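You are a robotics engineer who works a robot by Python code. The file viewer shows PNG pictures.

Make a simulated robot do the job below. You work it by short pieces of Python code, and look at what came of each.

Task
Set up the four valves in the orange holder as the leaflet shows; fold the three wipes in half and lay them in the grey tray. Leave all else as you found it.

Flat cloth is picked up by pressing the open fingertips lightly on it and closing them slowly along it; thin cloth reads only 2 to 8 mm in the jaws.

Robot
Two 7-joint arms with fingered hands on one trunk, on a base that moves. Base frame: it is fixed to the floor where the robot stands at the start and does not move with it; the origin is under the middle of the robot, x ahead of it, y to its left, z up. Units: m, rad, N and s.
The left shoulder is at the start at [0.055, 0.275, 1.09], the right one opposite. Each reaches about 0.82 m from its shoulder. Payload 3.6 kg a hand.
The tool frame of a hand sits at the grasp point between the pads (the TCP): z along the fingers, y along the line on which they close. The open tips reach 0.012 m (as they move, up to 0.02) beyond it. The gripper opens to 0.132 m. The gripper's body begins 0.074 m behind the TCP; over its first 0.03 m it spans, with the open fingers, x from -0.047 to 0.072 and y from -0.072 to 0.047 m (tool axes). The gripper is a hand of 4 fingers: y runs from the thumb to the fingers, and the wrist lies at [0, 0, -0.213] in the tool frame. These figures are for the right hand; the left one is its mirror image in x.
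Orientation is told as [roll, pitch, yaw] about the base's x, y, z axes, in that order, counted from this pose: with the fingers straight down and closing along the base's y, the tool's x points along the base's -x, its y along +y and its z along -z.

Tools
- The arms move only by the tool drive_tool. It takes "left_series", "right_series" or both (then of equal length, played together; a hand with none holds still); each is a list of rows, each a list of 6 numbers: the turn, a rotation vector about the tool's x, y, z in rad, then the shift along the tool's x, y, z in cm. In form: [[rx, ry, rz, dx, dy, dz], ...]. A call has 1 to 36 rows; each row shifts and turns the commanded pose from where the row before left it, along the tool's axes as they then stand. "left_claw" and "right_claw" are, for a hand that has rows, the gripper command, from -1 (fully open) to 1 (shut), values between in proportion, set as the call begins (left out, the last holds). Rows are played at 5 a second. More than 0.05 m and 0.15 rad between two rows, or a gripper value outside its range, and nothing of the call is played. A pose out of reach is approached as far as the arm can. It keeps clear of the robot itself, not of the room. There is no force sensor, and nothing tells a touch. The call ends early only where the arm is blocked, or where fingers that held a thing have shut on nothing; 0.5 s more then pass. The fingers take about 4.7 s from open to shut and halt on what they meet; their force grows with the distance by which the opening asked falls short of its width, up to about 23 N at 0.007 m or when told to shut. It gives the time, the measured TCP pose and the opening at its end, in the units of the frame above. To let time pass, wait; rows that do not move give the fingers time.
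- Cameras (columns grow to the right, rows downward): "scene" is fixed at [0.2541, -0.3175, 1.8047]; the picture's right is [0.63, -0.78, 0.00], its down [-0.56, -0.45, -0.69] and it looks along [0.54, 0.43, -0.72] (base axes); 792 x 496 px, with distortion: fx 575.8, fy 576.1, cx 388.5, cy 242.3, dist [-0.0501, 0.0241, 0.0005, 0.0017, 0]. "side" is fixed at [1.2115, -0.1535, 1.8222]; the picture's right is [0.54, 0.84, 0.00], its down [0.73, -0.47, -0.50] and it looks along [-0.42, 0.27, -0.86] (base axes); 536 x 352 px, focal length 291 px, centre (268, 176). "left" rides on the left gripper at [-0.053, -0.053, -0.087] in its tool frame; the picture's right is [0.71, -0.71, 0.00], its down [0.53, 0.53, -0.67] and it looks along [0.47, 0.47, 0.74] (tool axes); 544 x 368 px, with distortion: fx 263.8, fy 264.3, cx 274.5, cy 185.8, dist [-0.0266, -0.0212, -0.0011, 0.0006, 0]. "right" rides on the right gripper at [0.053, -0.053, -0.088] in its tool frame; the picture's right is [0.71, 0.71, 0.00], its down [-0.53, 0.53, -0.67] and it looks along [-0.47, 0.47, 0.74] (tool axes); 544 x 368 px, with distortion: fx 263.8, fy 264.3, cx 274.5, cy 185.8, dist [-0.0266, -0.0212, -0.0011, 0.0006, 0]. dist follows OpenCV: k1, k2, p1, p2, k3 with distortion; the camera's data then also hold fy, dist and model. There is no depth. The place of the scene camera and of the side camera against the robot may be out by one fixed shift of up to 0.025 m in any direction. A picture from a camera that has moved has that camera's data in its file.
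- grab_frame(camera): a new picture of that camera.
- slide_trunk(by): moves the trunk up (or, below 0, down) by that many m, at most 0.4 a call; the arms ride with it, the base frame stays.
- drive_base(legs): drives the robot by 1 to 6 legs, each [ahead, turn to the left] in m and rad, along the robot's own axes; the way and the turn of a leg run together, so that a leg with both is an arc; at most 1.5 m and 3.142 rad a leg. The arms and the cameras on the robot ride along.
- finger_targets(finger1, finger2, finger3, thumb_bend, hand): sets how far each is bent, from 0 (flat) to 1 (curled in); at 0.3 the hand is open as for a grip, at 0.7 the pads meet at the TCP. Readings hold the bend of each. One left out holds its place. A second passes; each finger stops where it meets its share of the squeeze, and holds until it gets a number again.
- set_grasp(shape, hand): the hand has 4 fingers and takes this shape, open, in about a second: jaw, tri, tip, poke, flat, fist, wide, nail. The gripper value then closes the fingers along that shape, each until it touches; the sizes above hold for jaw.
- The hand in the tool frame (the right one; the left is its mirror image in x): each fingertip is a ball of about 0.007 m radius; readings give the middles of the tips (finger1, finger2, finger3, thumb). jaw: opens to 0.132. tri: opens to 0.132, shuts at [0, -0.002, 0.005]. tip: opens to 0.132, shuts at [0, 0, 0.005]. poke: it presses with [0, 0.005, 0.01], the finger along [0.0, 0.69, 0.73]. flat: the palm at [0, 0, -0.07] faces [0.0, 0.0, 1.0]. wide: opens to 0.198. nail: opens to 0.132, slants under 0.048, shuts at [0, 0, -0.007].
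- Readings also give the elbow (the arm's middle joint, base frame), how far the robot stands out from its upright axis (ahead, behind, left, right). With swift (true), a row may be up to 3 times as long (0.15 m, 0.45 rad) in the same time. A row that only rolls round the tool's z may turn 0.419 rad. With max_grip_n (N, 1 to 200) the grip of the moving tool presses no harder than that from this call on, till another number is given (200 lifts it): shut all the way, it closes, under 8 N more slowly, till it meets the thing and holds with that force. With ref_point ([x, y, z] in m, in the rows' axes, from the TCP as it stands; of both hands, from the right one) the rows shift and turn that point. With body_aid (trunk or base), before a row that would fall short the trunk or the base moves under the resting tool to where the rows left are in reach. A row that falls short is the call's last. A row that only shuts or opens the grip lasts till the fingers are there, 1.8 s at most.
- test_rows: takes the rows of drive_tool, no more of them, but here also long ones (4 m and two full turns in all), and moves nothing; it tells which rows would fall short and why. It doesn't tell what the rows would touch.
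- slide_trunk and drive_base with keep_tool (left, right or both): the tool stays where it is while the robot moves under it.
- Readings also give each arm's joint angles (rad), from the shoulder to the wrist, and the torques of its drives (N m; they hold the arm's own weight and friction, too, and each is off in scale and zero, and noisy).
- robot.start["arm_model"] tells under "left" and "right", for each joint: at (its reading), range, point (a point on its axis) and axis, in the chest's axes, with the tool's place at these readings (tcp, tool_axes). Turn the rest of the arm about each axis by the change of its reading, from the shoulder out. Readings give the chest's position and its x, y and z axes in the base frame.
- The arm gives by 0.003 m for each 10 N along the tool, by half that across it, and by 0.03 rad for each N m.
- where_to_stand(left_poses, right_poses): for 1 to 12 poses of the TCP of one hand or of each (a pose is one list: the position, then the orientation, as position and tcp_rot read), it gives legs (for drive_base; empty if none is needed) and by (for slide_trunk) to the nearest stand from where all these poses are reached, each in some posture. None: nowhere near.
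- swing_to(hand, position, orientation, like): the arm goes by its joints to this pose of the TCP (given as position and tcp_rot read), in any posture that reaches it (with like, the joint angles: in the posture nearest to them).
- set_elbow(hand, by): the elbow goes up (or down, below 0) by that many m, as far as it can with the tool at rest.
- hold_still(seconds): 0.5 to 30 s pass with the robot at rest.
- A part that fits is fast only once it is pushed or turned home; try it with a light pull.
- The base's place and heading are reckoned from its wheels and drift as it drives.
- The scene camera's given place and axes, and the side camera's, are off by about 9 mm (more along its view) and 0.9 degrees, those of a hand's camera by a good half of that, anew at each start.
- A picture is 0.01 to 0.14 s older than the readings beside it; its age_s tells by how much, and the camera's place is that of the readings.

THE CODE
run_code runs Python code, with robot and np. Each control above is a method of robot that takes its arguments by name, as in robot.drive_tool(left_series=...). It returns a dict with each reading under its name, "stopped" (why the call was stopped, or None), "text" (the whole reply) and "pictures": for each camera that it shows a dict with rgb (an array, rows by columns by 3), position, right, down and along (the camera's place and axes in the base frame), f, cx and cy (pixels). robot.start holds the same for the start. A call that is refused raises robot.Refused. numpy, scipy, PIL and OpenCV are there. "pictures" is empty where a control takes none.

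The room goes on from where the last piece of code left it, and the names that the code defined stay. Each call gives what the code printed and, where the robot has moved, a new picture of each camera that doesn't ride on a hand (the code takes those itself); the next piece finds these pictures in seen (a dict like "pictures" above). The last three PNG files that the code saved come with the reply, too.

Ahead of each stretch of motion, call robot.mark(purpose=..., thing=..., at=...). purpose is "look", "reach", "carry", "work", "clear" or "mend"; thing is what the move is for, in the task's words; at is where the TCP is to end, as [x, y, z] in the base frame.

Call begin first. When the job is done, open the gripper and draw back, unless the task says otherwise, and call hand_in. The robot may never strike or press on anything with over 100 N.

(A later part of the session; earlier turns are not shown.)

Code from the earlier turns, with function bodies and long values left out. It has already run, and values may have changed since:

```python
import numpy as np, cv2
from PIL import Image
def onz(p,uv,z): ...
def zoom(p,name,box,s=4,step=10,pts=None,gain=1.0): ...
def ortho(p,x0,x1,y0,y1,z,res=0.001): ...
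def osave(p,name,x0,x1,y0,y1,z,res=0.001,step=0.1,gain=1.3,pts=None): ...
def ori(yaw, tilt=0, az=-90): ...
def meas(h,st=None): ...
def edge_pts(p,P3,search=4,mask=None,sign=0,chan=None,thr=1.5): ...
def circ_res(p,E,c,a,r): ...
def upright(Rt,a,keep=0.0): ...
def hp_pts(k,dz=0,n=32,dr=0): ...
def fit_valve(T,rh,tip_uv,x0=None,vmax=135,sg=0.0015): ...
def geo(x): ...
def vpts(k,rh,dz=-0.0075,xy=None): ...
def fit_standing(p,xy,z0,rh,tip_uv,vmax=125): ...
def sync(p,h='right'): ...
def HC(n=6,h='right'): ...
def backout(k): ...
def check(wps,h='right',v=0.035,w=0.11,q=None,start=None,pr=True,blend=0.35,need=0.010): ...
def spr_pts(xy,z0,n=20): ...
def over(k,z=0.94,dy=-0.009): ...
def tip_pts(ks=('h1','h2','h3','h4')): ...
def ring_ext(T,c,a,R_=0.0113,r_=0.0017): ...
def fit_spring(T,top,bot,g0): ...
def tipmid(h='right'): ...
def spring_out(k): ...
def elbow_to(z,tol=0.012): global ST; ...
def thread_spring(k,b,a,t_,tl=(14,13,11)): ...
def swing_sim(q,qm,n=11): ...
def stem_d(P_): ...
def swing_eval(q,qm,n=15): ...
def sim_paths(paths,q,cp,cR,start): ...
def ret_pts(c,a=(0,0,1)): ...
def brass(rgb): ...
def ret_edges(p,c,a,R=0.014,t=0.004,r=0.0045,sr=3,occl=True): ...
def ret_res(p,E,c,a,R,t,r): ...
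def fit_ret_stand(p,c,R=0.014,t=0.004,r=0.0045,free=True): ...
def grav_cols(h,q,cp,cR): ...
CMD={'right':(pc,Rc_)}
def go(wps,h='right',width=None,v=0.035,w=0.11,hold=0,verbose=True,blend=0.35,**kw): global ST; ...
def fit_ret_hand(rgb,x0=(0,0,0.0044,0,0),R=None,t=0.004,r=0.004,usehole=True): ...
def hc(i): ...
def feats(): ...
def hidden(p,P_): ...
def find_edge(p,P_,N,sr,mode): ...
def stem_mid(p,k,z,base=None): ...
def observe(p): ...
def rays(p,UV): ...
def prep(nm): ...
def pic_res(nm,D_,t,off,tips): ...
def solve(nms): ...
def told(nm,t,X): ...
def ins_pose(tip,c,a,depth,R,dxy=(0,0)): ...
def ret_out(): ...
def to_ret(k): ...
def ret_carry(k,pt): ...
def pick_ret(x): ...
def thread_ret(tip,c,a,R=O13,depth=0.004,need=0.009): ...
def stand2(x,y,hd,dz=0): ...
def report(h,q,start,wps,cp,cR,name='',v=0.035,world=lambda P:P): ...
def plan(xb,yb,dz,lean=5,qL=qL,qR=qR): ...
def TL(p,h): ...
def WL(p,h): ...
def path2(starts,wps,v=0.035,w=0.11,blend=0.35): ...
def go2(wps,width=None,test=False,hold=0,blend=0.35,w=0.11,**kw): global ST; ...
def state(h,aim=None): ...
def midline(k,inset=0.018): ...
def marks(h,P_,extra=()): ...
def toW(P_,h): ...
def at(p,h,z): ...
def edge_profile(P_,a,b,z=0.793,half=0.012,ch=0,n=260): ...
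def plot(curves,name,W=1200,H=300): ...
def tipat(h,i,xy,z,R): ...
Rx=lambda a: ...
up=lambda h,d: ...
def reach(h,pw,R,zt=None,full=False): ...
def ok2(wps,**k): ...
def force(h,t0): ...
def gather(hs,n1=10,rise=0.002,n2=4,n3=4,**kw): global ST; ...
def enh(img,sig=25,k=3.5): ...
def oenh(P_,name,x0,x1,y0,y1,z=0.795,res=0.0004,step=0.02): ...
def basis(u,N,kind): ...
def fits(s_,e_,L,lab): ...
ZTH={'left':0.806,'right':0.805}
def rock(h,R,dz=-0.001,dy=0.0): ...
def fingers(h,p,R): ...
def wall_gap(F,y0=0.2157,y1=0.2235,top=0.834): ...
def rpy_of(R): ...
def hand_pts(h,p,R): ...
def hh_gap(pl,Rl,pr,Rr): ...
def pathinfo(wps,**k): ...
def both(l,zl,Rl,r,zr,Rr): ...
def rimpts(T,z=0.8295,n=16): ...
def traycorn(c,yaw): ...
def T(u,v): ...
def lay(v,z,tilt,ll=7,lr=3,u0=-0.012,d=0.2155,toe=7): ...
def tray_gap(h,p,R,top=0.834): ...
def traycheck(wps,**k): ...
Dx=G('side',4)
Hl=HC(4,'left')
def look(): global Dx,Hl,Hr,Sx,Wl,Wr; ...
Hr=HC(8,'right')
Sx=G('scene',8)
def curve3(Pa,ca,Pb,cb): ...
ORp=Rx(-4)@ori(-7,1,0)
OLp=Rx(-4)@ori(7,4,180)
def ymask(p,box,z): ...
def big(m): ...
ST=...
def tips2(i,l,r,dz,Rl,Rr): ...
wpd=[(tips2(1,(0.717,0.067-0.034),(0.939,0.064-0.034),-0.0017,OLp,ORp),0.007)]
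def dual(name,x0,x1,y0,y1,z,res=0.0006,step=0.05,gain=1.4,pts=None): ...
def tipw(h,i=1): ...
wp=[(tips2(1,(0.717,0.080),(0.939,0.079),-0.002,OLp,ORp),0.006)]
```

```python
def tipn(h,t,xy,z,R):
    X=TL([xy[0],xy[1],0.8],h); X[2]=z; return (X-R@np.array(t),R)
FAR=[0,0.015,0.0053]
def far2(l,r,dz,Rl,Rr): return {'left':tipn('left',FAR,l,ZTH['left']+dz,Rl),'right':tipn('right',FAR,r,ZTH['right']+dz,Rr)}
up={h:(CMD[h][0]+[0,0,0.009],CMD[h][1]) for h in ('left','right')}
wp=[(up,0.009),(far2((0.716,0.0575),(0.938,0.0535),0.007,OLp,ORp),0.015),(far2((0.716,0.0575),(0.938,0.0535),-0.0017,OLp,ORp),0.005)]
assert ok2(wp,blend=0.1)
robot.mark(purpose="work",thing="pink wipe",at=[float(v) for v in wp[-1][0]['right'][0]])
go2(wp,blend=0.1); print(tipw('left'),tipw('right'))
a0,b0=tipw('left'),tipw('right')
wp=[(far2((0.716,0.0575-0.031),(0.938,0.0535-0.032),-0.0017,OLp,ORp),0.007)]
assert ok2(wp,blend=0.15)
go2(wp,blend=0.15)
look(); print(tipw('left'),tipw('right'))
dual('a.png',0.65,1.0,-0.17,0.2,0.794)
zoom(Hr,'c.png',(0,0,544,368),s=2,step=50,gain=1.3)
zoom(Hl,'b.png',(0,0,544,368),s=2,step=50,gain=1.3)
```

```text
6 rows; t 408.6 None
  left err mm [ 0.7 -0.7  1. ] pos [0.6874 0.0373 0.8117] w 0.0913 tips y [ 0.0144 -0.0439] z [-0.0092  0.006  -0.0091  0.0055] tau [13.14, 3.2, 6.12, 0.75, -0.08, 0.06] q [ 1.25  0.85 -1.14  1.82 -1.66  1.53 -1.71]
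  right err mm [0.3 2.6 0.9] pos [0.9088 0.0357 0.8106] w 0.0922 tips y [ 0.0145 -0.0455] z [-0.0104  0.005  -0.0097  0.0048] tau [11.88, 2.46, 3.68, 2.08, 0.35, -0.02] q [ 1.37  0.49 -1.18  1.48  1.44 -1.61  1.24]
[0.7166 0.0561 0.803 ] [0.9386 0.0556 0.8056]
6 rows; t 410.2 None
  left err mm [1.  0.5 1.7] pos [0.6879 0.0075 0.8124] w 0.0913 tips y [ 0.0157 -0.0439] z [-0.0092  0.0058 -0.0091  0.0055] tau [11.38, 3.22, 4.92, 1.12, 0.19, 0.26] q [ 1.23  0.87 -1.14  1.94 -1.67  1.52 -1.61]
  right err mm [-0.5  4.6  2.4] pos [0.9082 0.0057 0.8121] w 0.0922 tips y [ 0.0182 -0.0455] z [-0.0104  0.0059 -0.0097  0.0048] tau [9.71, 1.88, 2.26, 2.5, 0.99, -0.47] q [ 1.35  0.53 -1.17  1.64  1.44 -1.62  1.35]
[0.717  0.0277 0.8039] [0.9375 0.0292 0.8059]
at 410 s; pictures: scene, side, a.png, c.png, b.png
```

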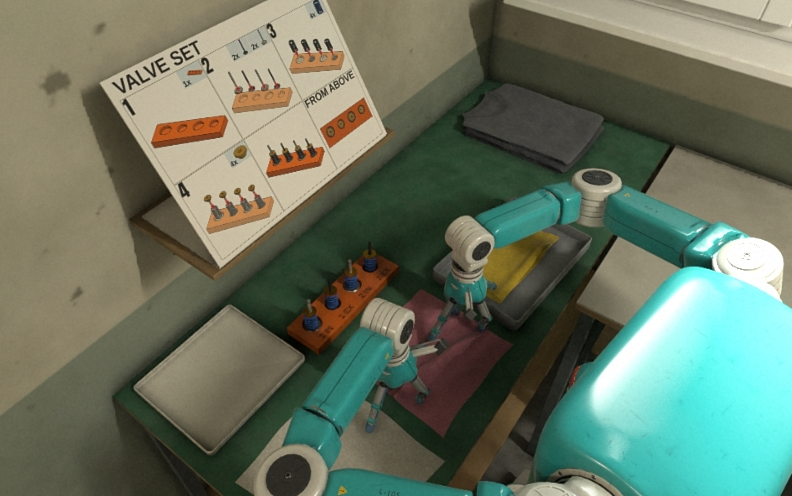

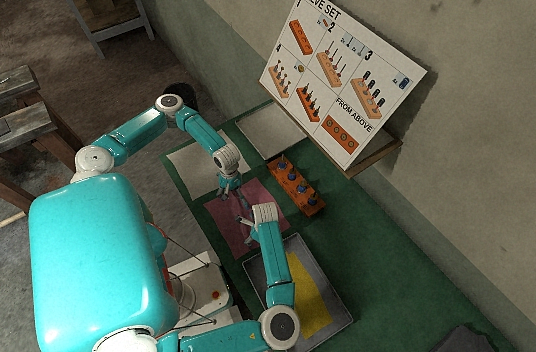

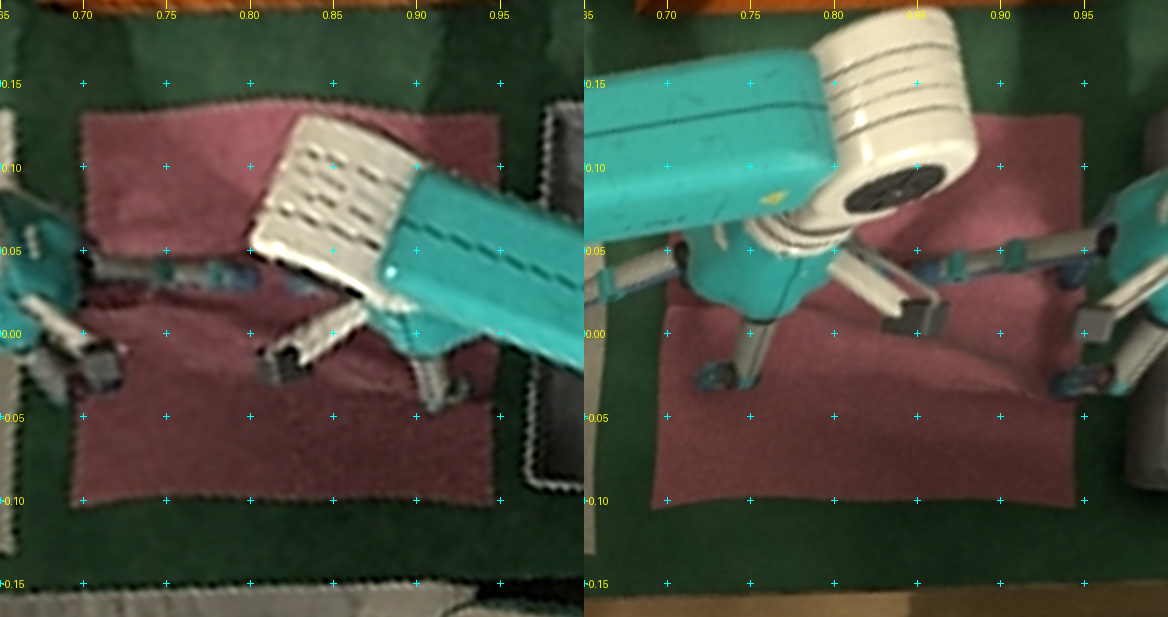

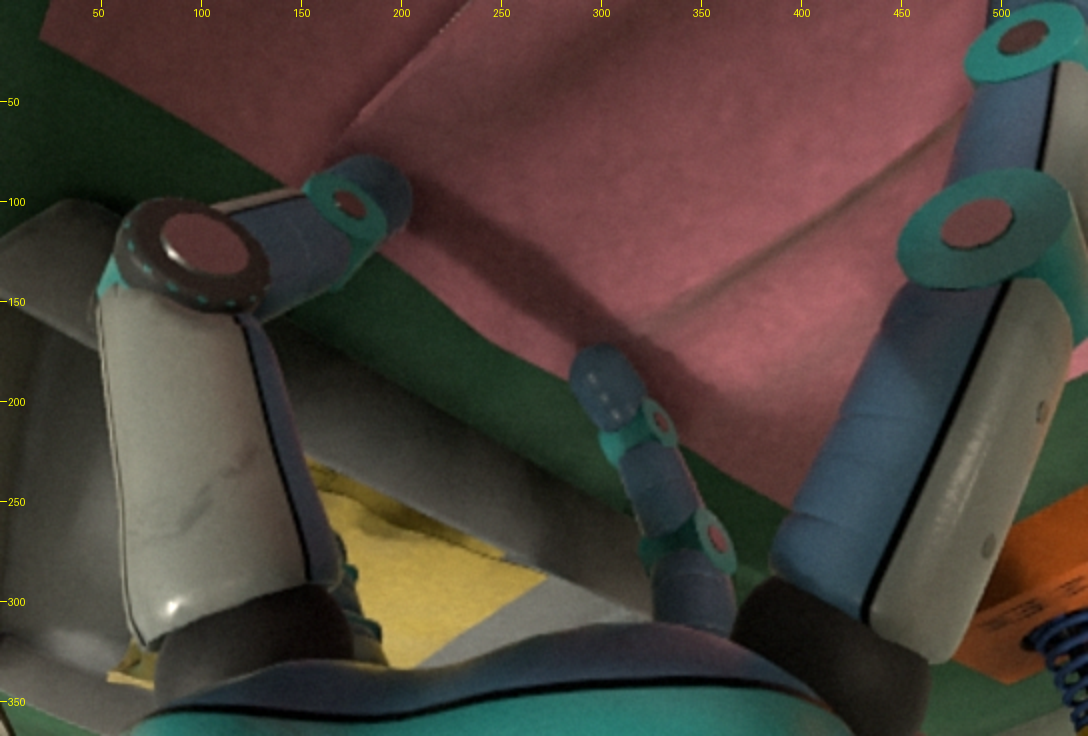

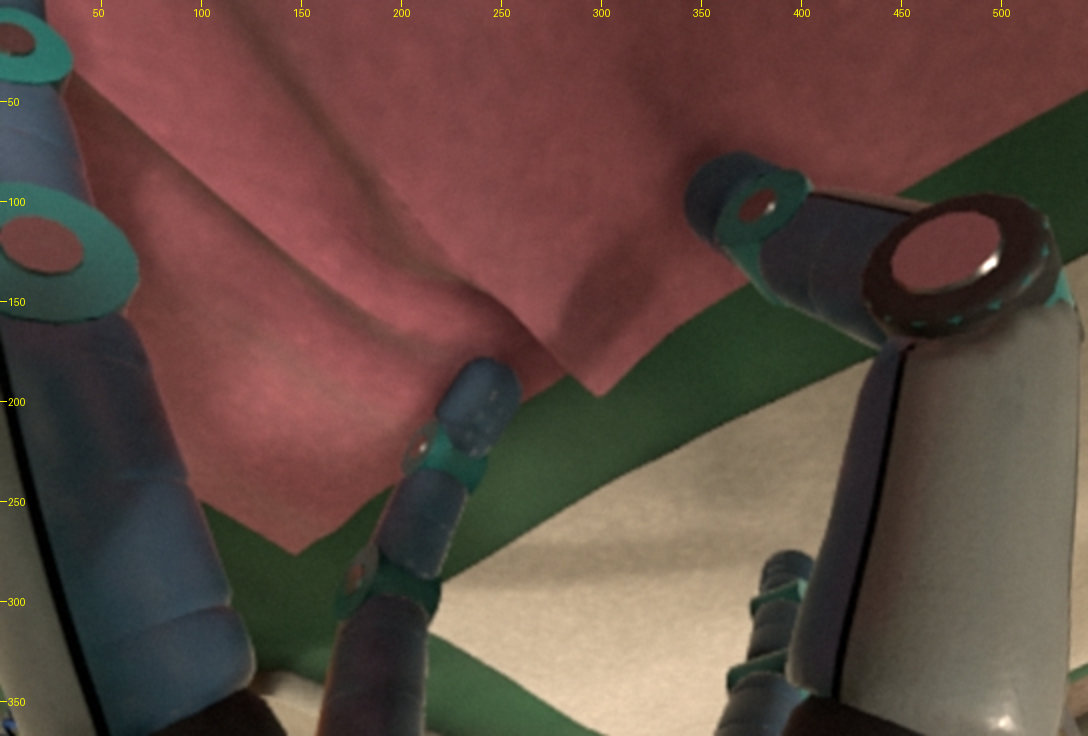

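```python
robot.mark(purpose="work",thing="pink wipe",at=[float(v) for v in CMD['left'][0]])
ST=robot.finger_targets(finger2=0.74,thumb_bend=0.74,hand='left'); state('left')
Hl=HC(4,'left'); zoom(Hl,'b.png',(0,0,544,368),s=2,step=50,gain=1.3)
Rr5=Rx(-6)@ori(-7,1,0)
wp=[({'right':tipn('right',FAR,(0.938,0.061),ZTH['right']-0.002,Rr5)},0.008)]
assert ok2(wp,blend=0.15)
robot.mark(purpose="mend",thing="pink wipe",at=[float(v) for v in wp[-1][0]['right'][0]])
go2(wp,blend=0.15)
look(); print(tipw('left'),tipw('right'),tipw('right',3))
dual('a.png',0.65,1.0,-0.17,0.2,0.794)
zoom(Hr,'c.png',(0,0,544,368),s=2,step=50,gain=1.3)
zoom(Hl,'b.png',(0,0,544,368),s=2,step=50,gain=1.3)
```

```text
left err mm [ 0.7 -1.   0.1] pos [0.6876 0.006  0.8108] w 0.0821 tips y [ 0.0038 -0.0092] z [-0.0092  0.0025 -0.0091  0.0058] tau [13.51, 3.97, 6.33, 1.56, -0.5, 0.16] q [ 1.23  0.87 -1.14  1.94 -1.66  1.52 -1.62]
7 rows; t 413.3 None
  right err mm [-0.4  2.4 -0.2] pos [0.9081 0.0433 0.8096] w 0.0922 tips y [ 0.0124 -0.0455] z [-0.0104  0.0033 -0.0097  0.0048] tau [13.99, 2.29, 4.34, 1.05, -0.11, -0.04] q [ 1.38  0.46 -1.17  1.4   1.47 -1.63  1.19]
[0.7184 0.0154 0.8069] [0.9373 0.0611 0.8061] [0.9302 0.0038 0.8106]
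at 414 s; pictures: scene, side, a.png, c.png, b.png
```

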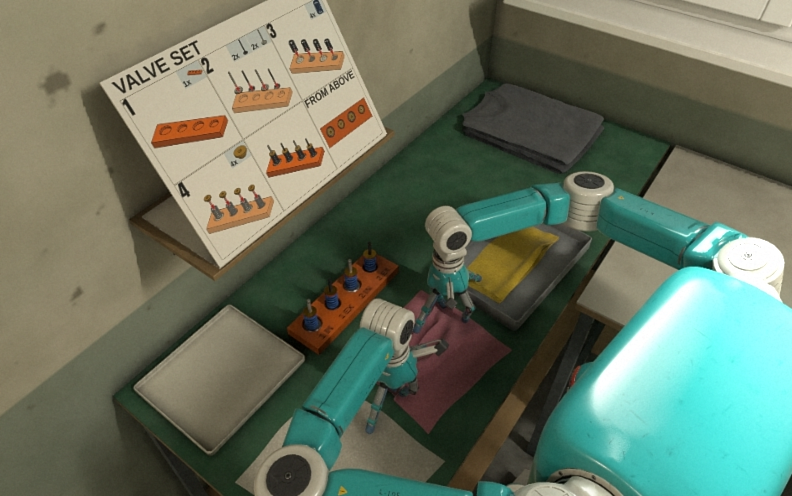

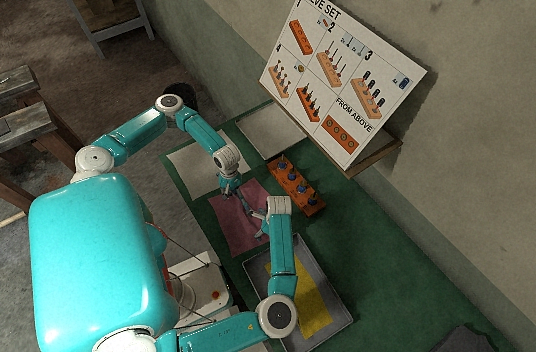

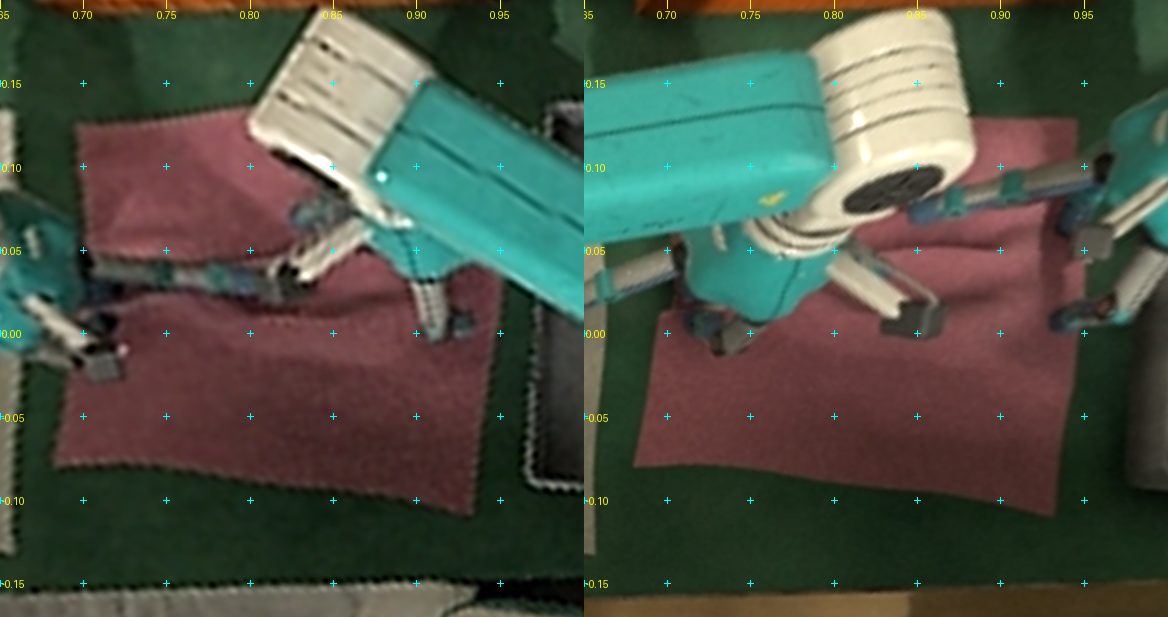

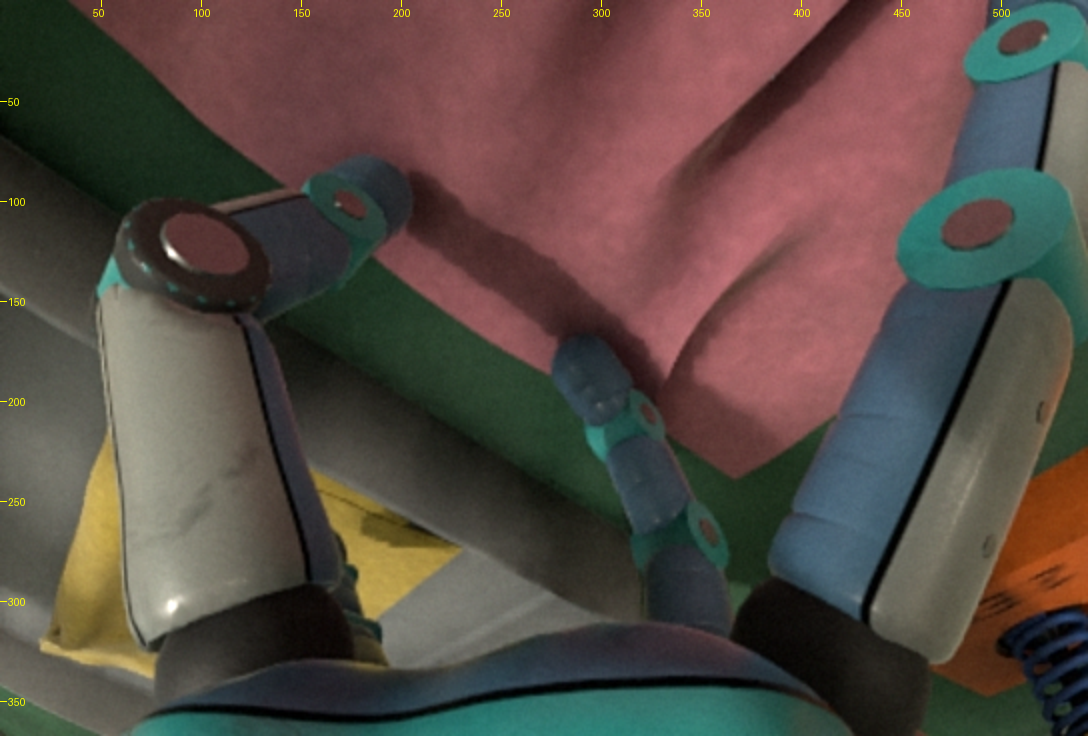

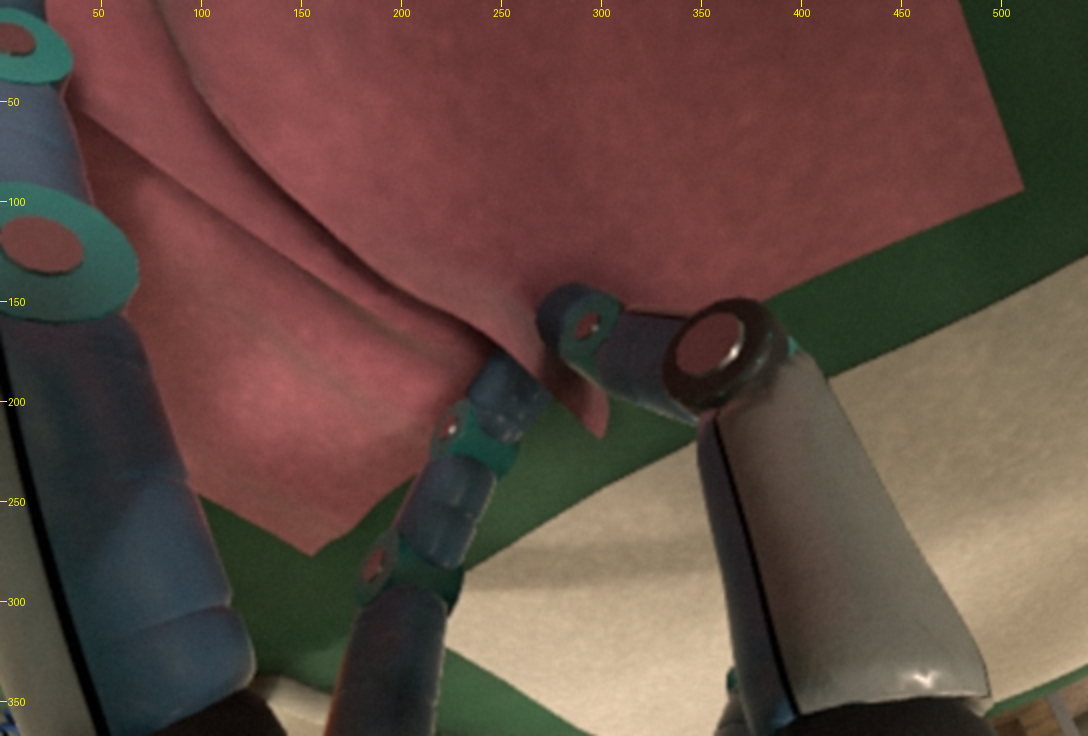

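```python
Hl=HC(8,'left'); Wl=toW(Hl,'left')
zoom(Hl,'b.png',(200,120,380,260),s=6,step=10,gain=1.9,pts=marks('left',Hl))
osave(Wl,'a.png',0.64,0.86,-0.11,0.15,0.794,res=0.0003,step=0.05,gain=1.6)
print(onz(Wl,(511,95),0.794),onz(Wl,(156,277),0.794),tipw('left'),tipw('left',3))
for z in (0.81,0.815,0.82,0.825,0.83): print(z,onz(Wl,(300,218),z))
```

```text
[ 0.6815 -0.0816  0.794 ] [0.6962 0.1239 0.794 ] [0.7184 0.0154 0.8069] [0.7192 0.0028 0.8049]
0.81 [0.694  0.0139 0.81  ]
0.815 [0.6981 0.0115 0.815 ]
0.82 [0.7023 0.0091 0.82  ]
0.825 [0.7064 0.0067 0.825 ]
0.83 [0.7105 0.0043 0.83  ]
at 414 s; pictures: b.png, a.png
```

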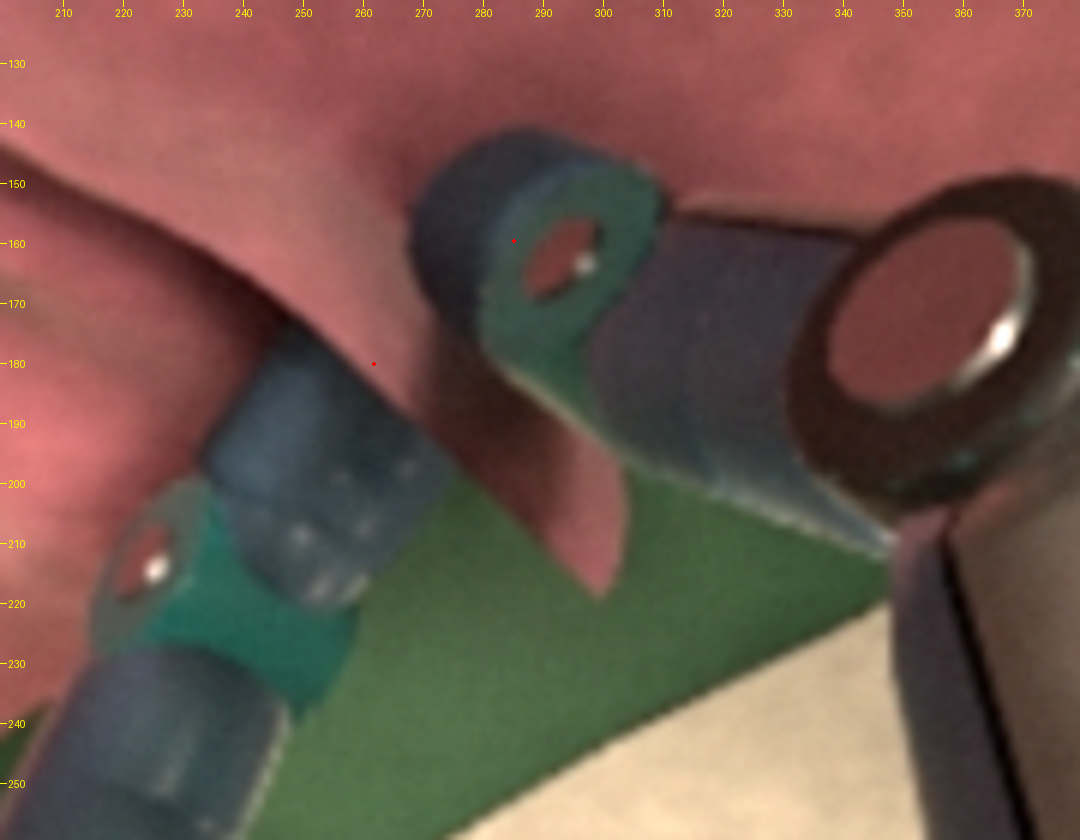

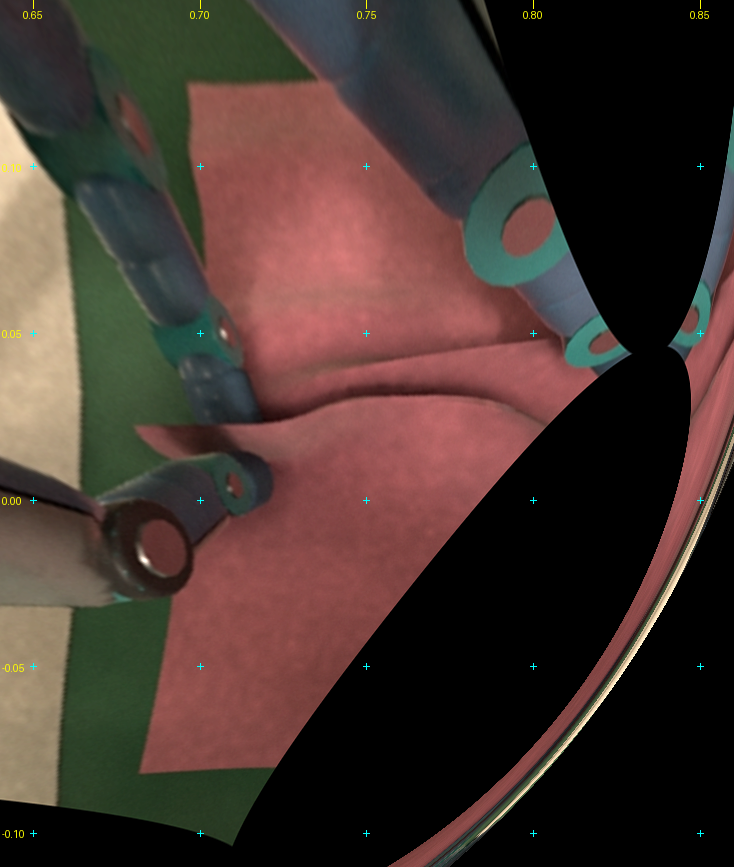

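```python
robot.mark(purpose="work",thing="pink wipe",at=[float(v) for v in at((0.9345,0.023,0.8),'right',0.808)])
R0r=ori(-7,1,0)
wp=[({'right':(CMD['right'][0]+[0,0,0.010],CMD['right'][1])},0.008),({'right':(at((0.9345,0.0205,0.8),'right',0.822),R0r)},0.015)]
assert ok2(wp,blend=0.12); go2(wp,blend=0.12)
ST=robot.finger_targets(finger2=0.57,thumb_bend=0.57,hand='right'); print(ST['right_fingertips'])
Hr=HC(6,'right'); Wr=toW(Hr,'right'); print(tipw('right'),tipw('right',3))
osave(Wr,'c.png',0.8,1.02,-0.12,0.15,0.794,res=0.0003,step=0.05,gain=1.6,pts=[tipw('right')[:2],tipw('right',3)[:2]])
```

```text
4 rows; t 414.8 None
  right err mm [-0.3  2.2 -0.2] pos [0.9066 0.0168 0.8218] w 0.0922 tips y [ 0.0156 -0.0455] z [-0.0104  0.0047 -0.0097  0.0048] tau [13.66, 2.21, 4.76, 1.8, 0.2, -0.07] q [ 1.36  0.53 -1.16  1.65  1.4  -1.61  1.36]
[[0.0963, 0.0002, -0.0104], [0.0003, 0.0283, 0.0051], [-0.0965, 0.0003, -0.0097], [0.0, -0.0305, 0.0051]]
[0.9371 0.0507 0.8177] [ 0.9297 -0.0076  0.818 ]
at 416 s; pictures: scene, side, c.png
```

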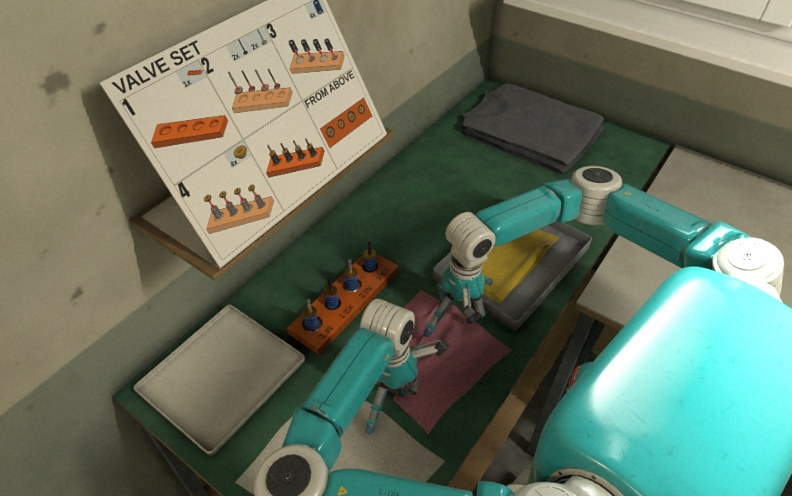

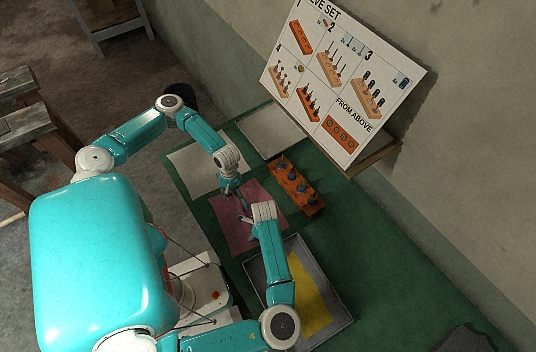

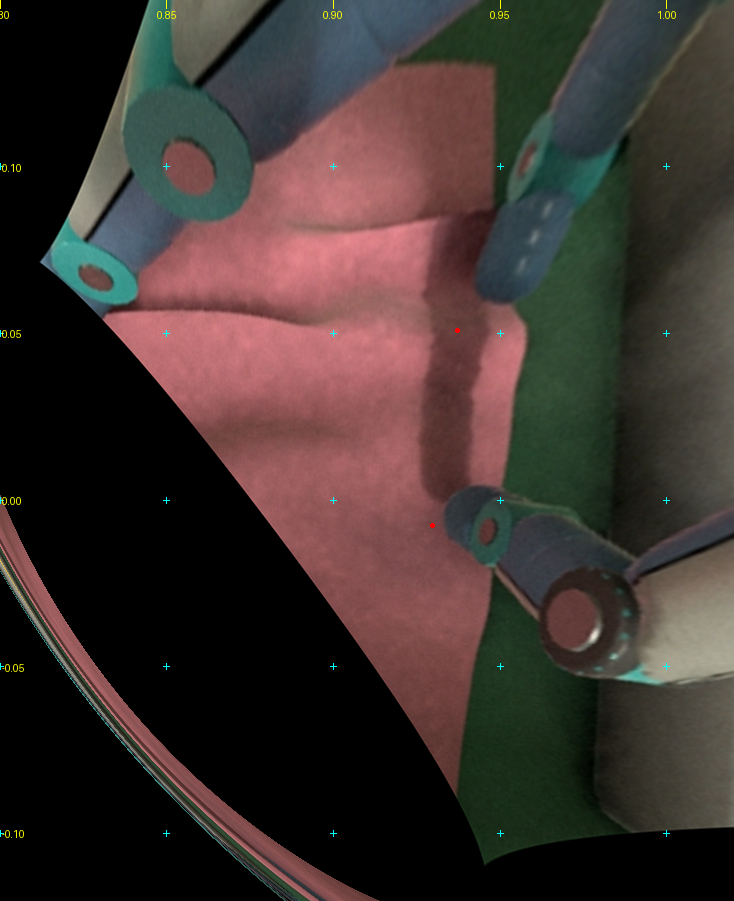

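```python
t0r=np.array(ST['right_joint torques'])
wp=[({'right':(at((0.9350,0.0212,0.8),'right',0.8072),R0r)},0.005)]
assert ok2(wp,blend=0.15); robot.mark(purpose="work",thing="pink wipe",at=[float(v) for v in wp[-1][0]['right'][0]])
go2(wp,blend=0.15); print(force('right',t0r),tipw('right'),tipw('right',3))
ST=robot.finger_targets(finger2=0.65,thumb_bend=0.65,hand='right'); state('right'); print(force('right',t0r),tipw('right'),tipw('right',3))
look()
zoom(Hr,'c.png',(0,0,544,368),s=2,step=50,gain=1.5)
dual('a.png',0.65,1.0,-0.17,0.2,0.794)
```

```text
4 rows; t 416.6 None
  right err mm [-0.7  2.3  2.9] pos [0.9067 0.0176 0.8101] w 0.0872 tips y [ 0.0283 -0.0305] z [-0.0104  0.0051 -0.0097  0.0051] tau [11.39, 1.36, 3.6, 0.97, -0.17, 0.38] q [ 1.34  0.52 -1.18  1.64  1.38 -1.6   1.34]
5.5 [0.9375 0.0516 0.8059] [ 0.9302 -0.0067  0.8061]
  right err mm [-0.1  6.3  5.1] pos [0.9074 0.0216 0.8123] w 0.0837 tips y [ 0.0238 -0.0143] z [-0.0104  0.0082 -0.0097  0.0057] tau [8.08, 0.62, 1.09, 2.74, 1.57, -0.12] q [ 1.35  0.53 -1.17  1.64  1.36 -1.59  1.35]
13.1 [0.9384 0.0512 0.8054] [0.9323 0.0135 0.8074]
at 418 s; pictures: scene, side, c.png, a.png
```

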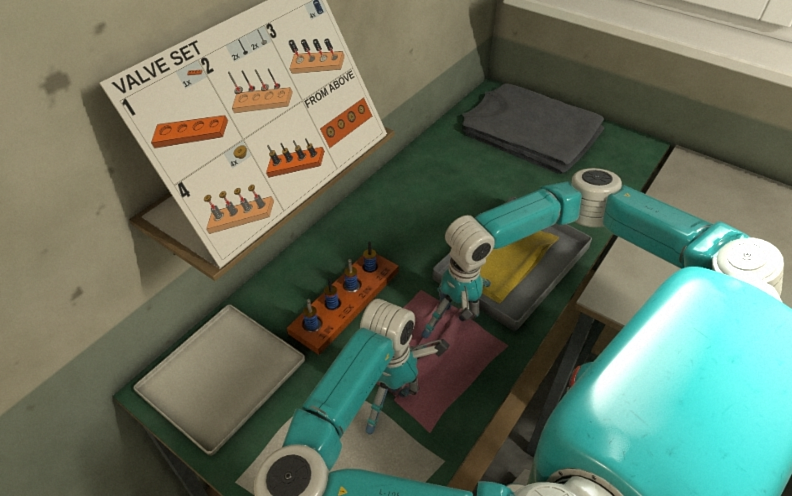

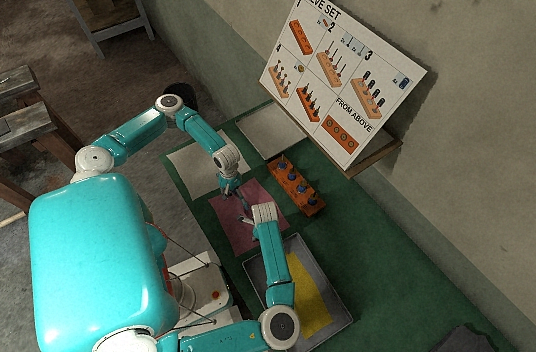

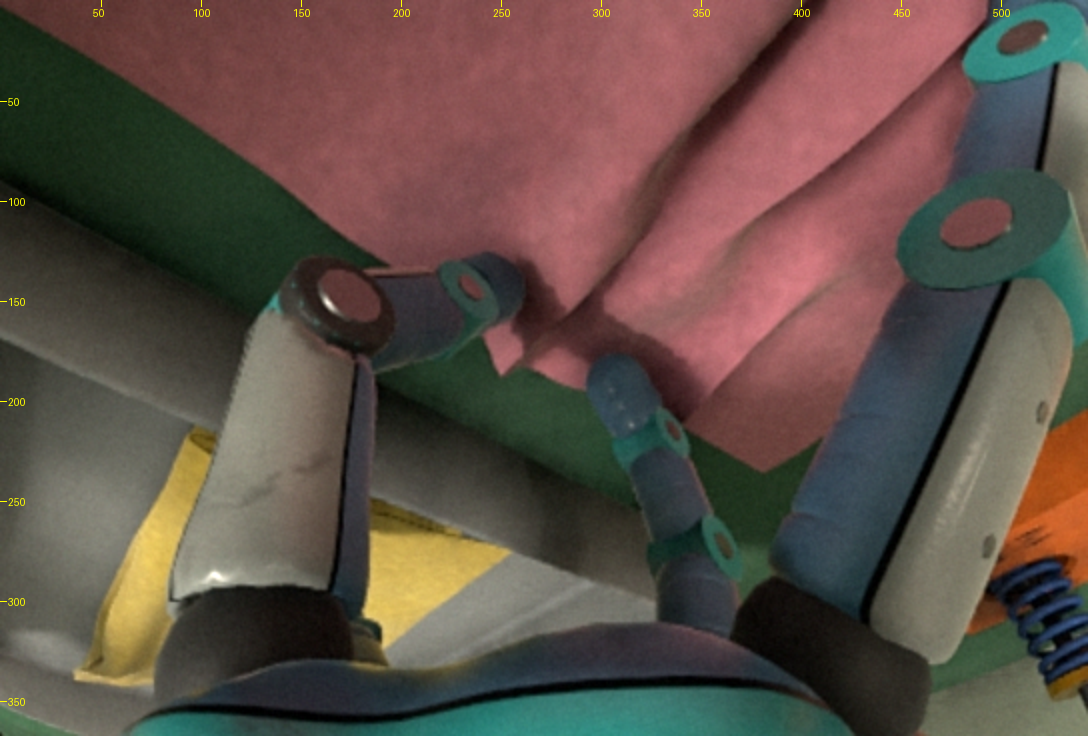

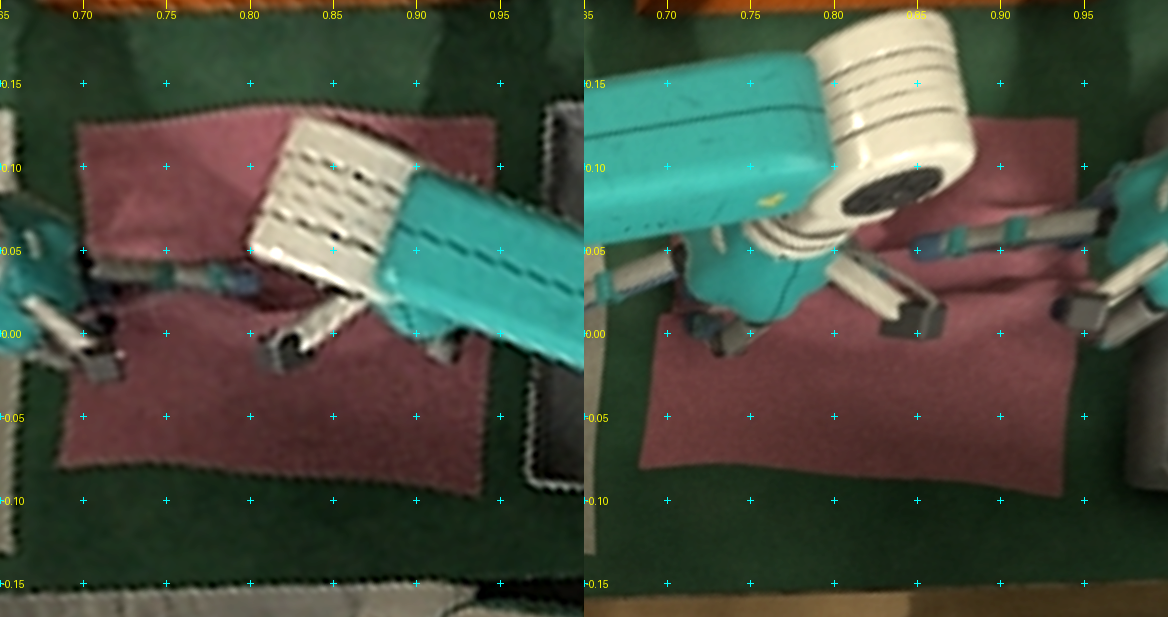

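```python
Hr=HC(8,'right'); Wr=toW(Hr,'right')
zoom(Hr,'b.png',(200,100,380,240),s=6,step=10,gain=1.7,pts=marks('right',Hr))
osave(Wr,'c.png',0.8,1.02,-0.12,0.15,0.794,res=0.0003,step=0.05,gain=1.6,pts=[tipw('right')[:2],tipw('right',3)[:2]])
for z in (0.80,0.805,0.81,0.815): print(z,onz(Wr,(251,187),z),onz(Wr,(262,182),z))
```

```text
0.8 [0.9571 0.0302 0.8   ] [0.951  0.0329 0.8   ]
0.805 [0.9532 0.0278 0.805 ] [0.9474 0.0304 0.805 ]
0.81 [0.9494 0.0255 0.81  ] [0.9438 0.0279 0.81  ]
0.815 [0.9455 0.0231 0.815 ] [0.9402 0.0255 0.815 ]
at 418 s; pictures: b.png, c.png
```

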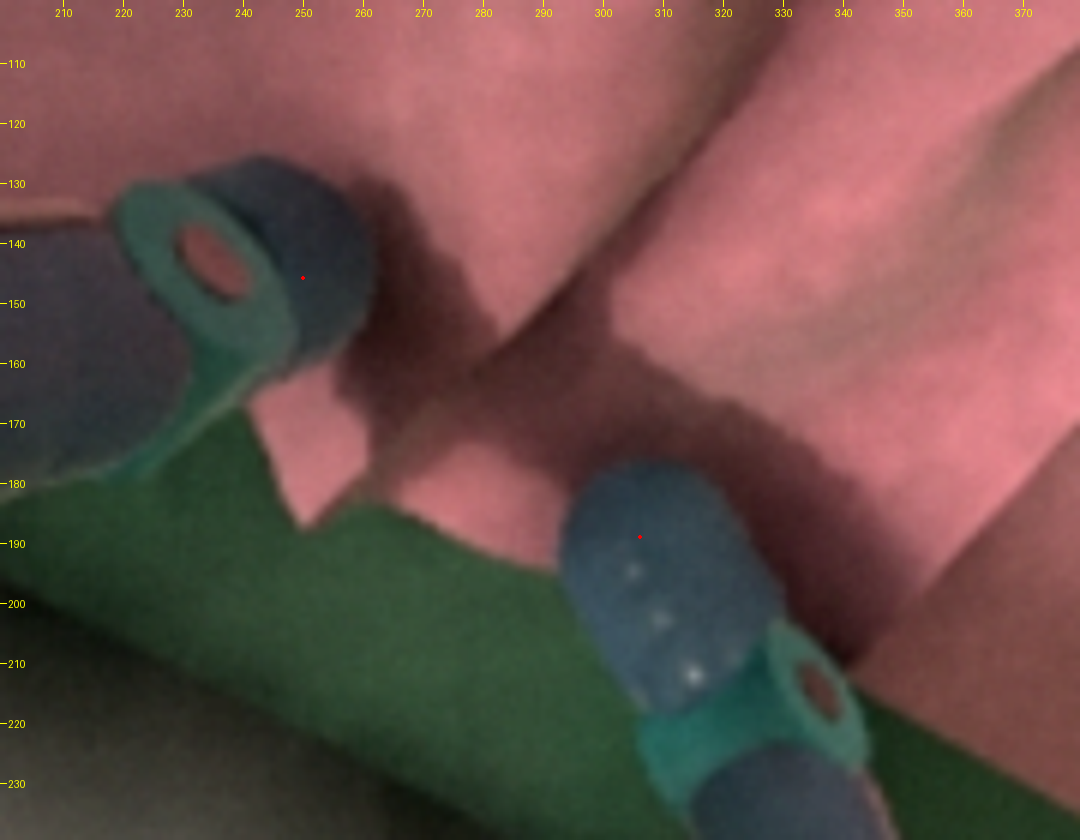

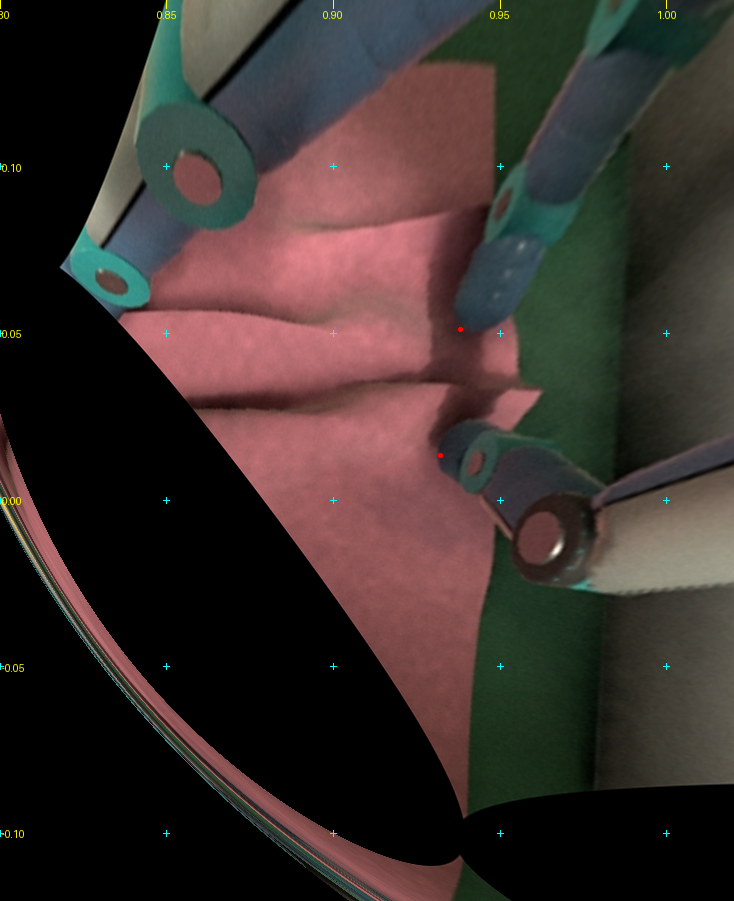

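```python
wp=[({'right':(CMD['right'][0]+[0,0.001,0.0017],R0r)},0.003)]
assert ok2(wp,blend=0.1); go2(wp,blend=0.1)
ST=robot.finger_targets(finger2=0.74,thumb_bend=0.74,hand='right'); state('right'); print(force('right',t0r),tipw('right'),tipw('right',3))
Hr=HC(4,'right'); zoom(Hr,'c.png',(0,0,544,368),s=2,step=50,gain=1.5)
robot.mark(purpose="mend",thing="pink wipe",at=[float(v) for v in at((0.714,-0.03,0.8),'left',0.812)])
ST=robot.finger_targets(finger2=0.57,thumb_bend=0.57,hand='left'); state('left'); print(tipw('left'),tipw('left',3))
look()
zoom(Hl,'b.png',(0,0,544,368),s=2,step=50,gain=1.5)
dual('a.png',0.65,1.0,-0.17,0.2,0.794)
zoom(Hr,'c.png',(0,0,544,368),s=2,step=50,gain=1.5)
```

```text
1 rows; t 418.4 None
  right err mm [-0.3  5.4  3. ] pos [0.9072 0.0217 0.8119] w 0.0837 tips y [ 0.0219 -0.0143] z [-0.0104  0.0072 -0.0097  0.0057] tau [9.32, 0.31, 2.0, 1.89, 1.36, -0.25] q [ 1.35  0.53 -1.17  1.63  1.37 -1.59  1.34]
  right err mm [-0.6  3.5  1.3] pos [0.9069 0.0198 0.8102] w 0.0821 tips y [ 0.0103 -0.0011] z [-0.0104  0.0053 -0.0097  0.0018] tau [11.62, 1.23, 3.81, 1.95, 0.71, -0.25] q [ 1.35  0.52 -1.18  1.63  1.37 -1.6   1.34]
4.7 [0.9357 0.0359 0.8059] [0.9339 0.0247 0.8094]
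  left err mm [ 0.6 -1.8  0.7] pos [0.6875 0.0052 0.8114] w 0.086 tips y [ 0.024  -0.0294] z [-0.0092  0.0039 -0.0091  0.0052] tau [13.36, 4.51, 5.6, 0.74, -0.56, 0.26] q [ 1.23  0.87 -1.14  1.94 -1.66  1.52 -1.61]
[0.7152 0.0337 0.8041] [ 0.7208 -0.0193  0.8068]
at 421 s; pictures: scene, side, b.png, a.png, c.png
```

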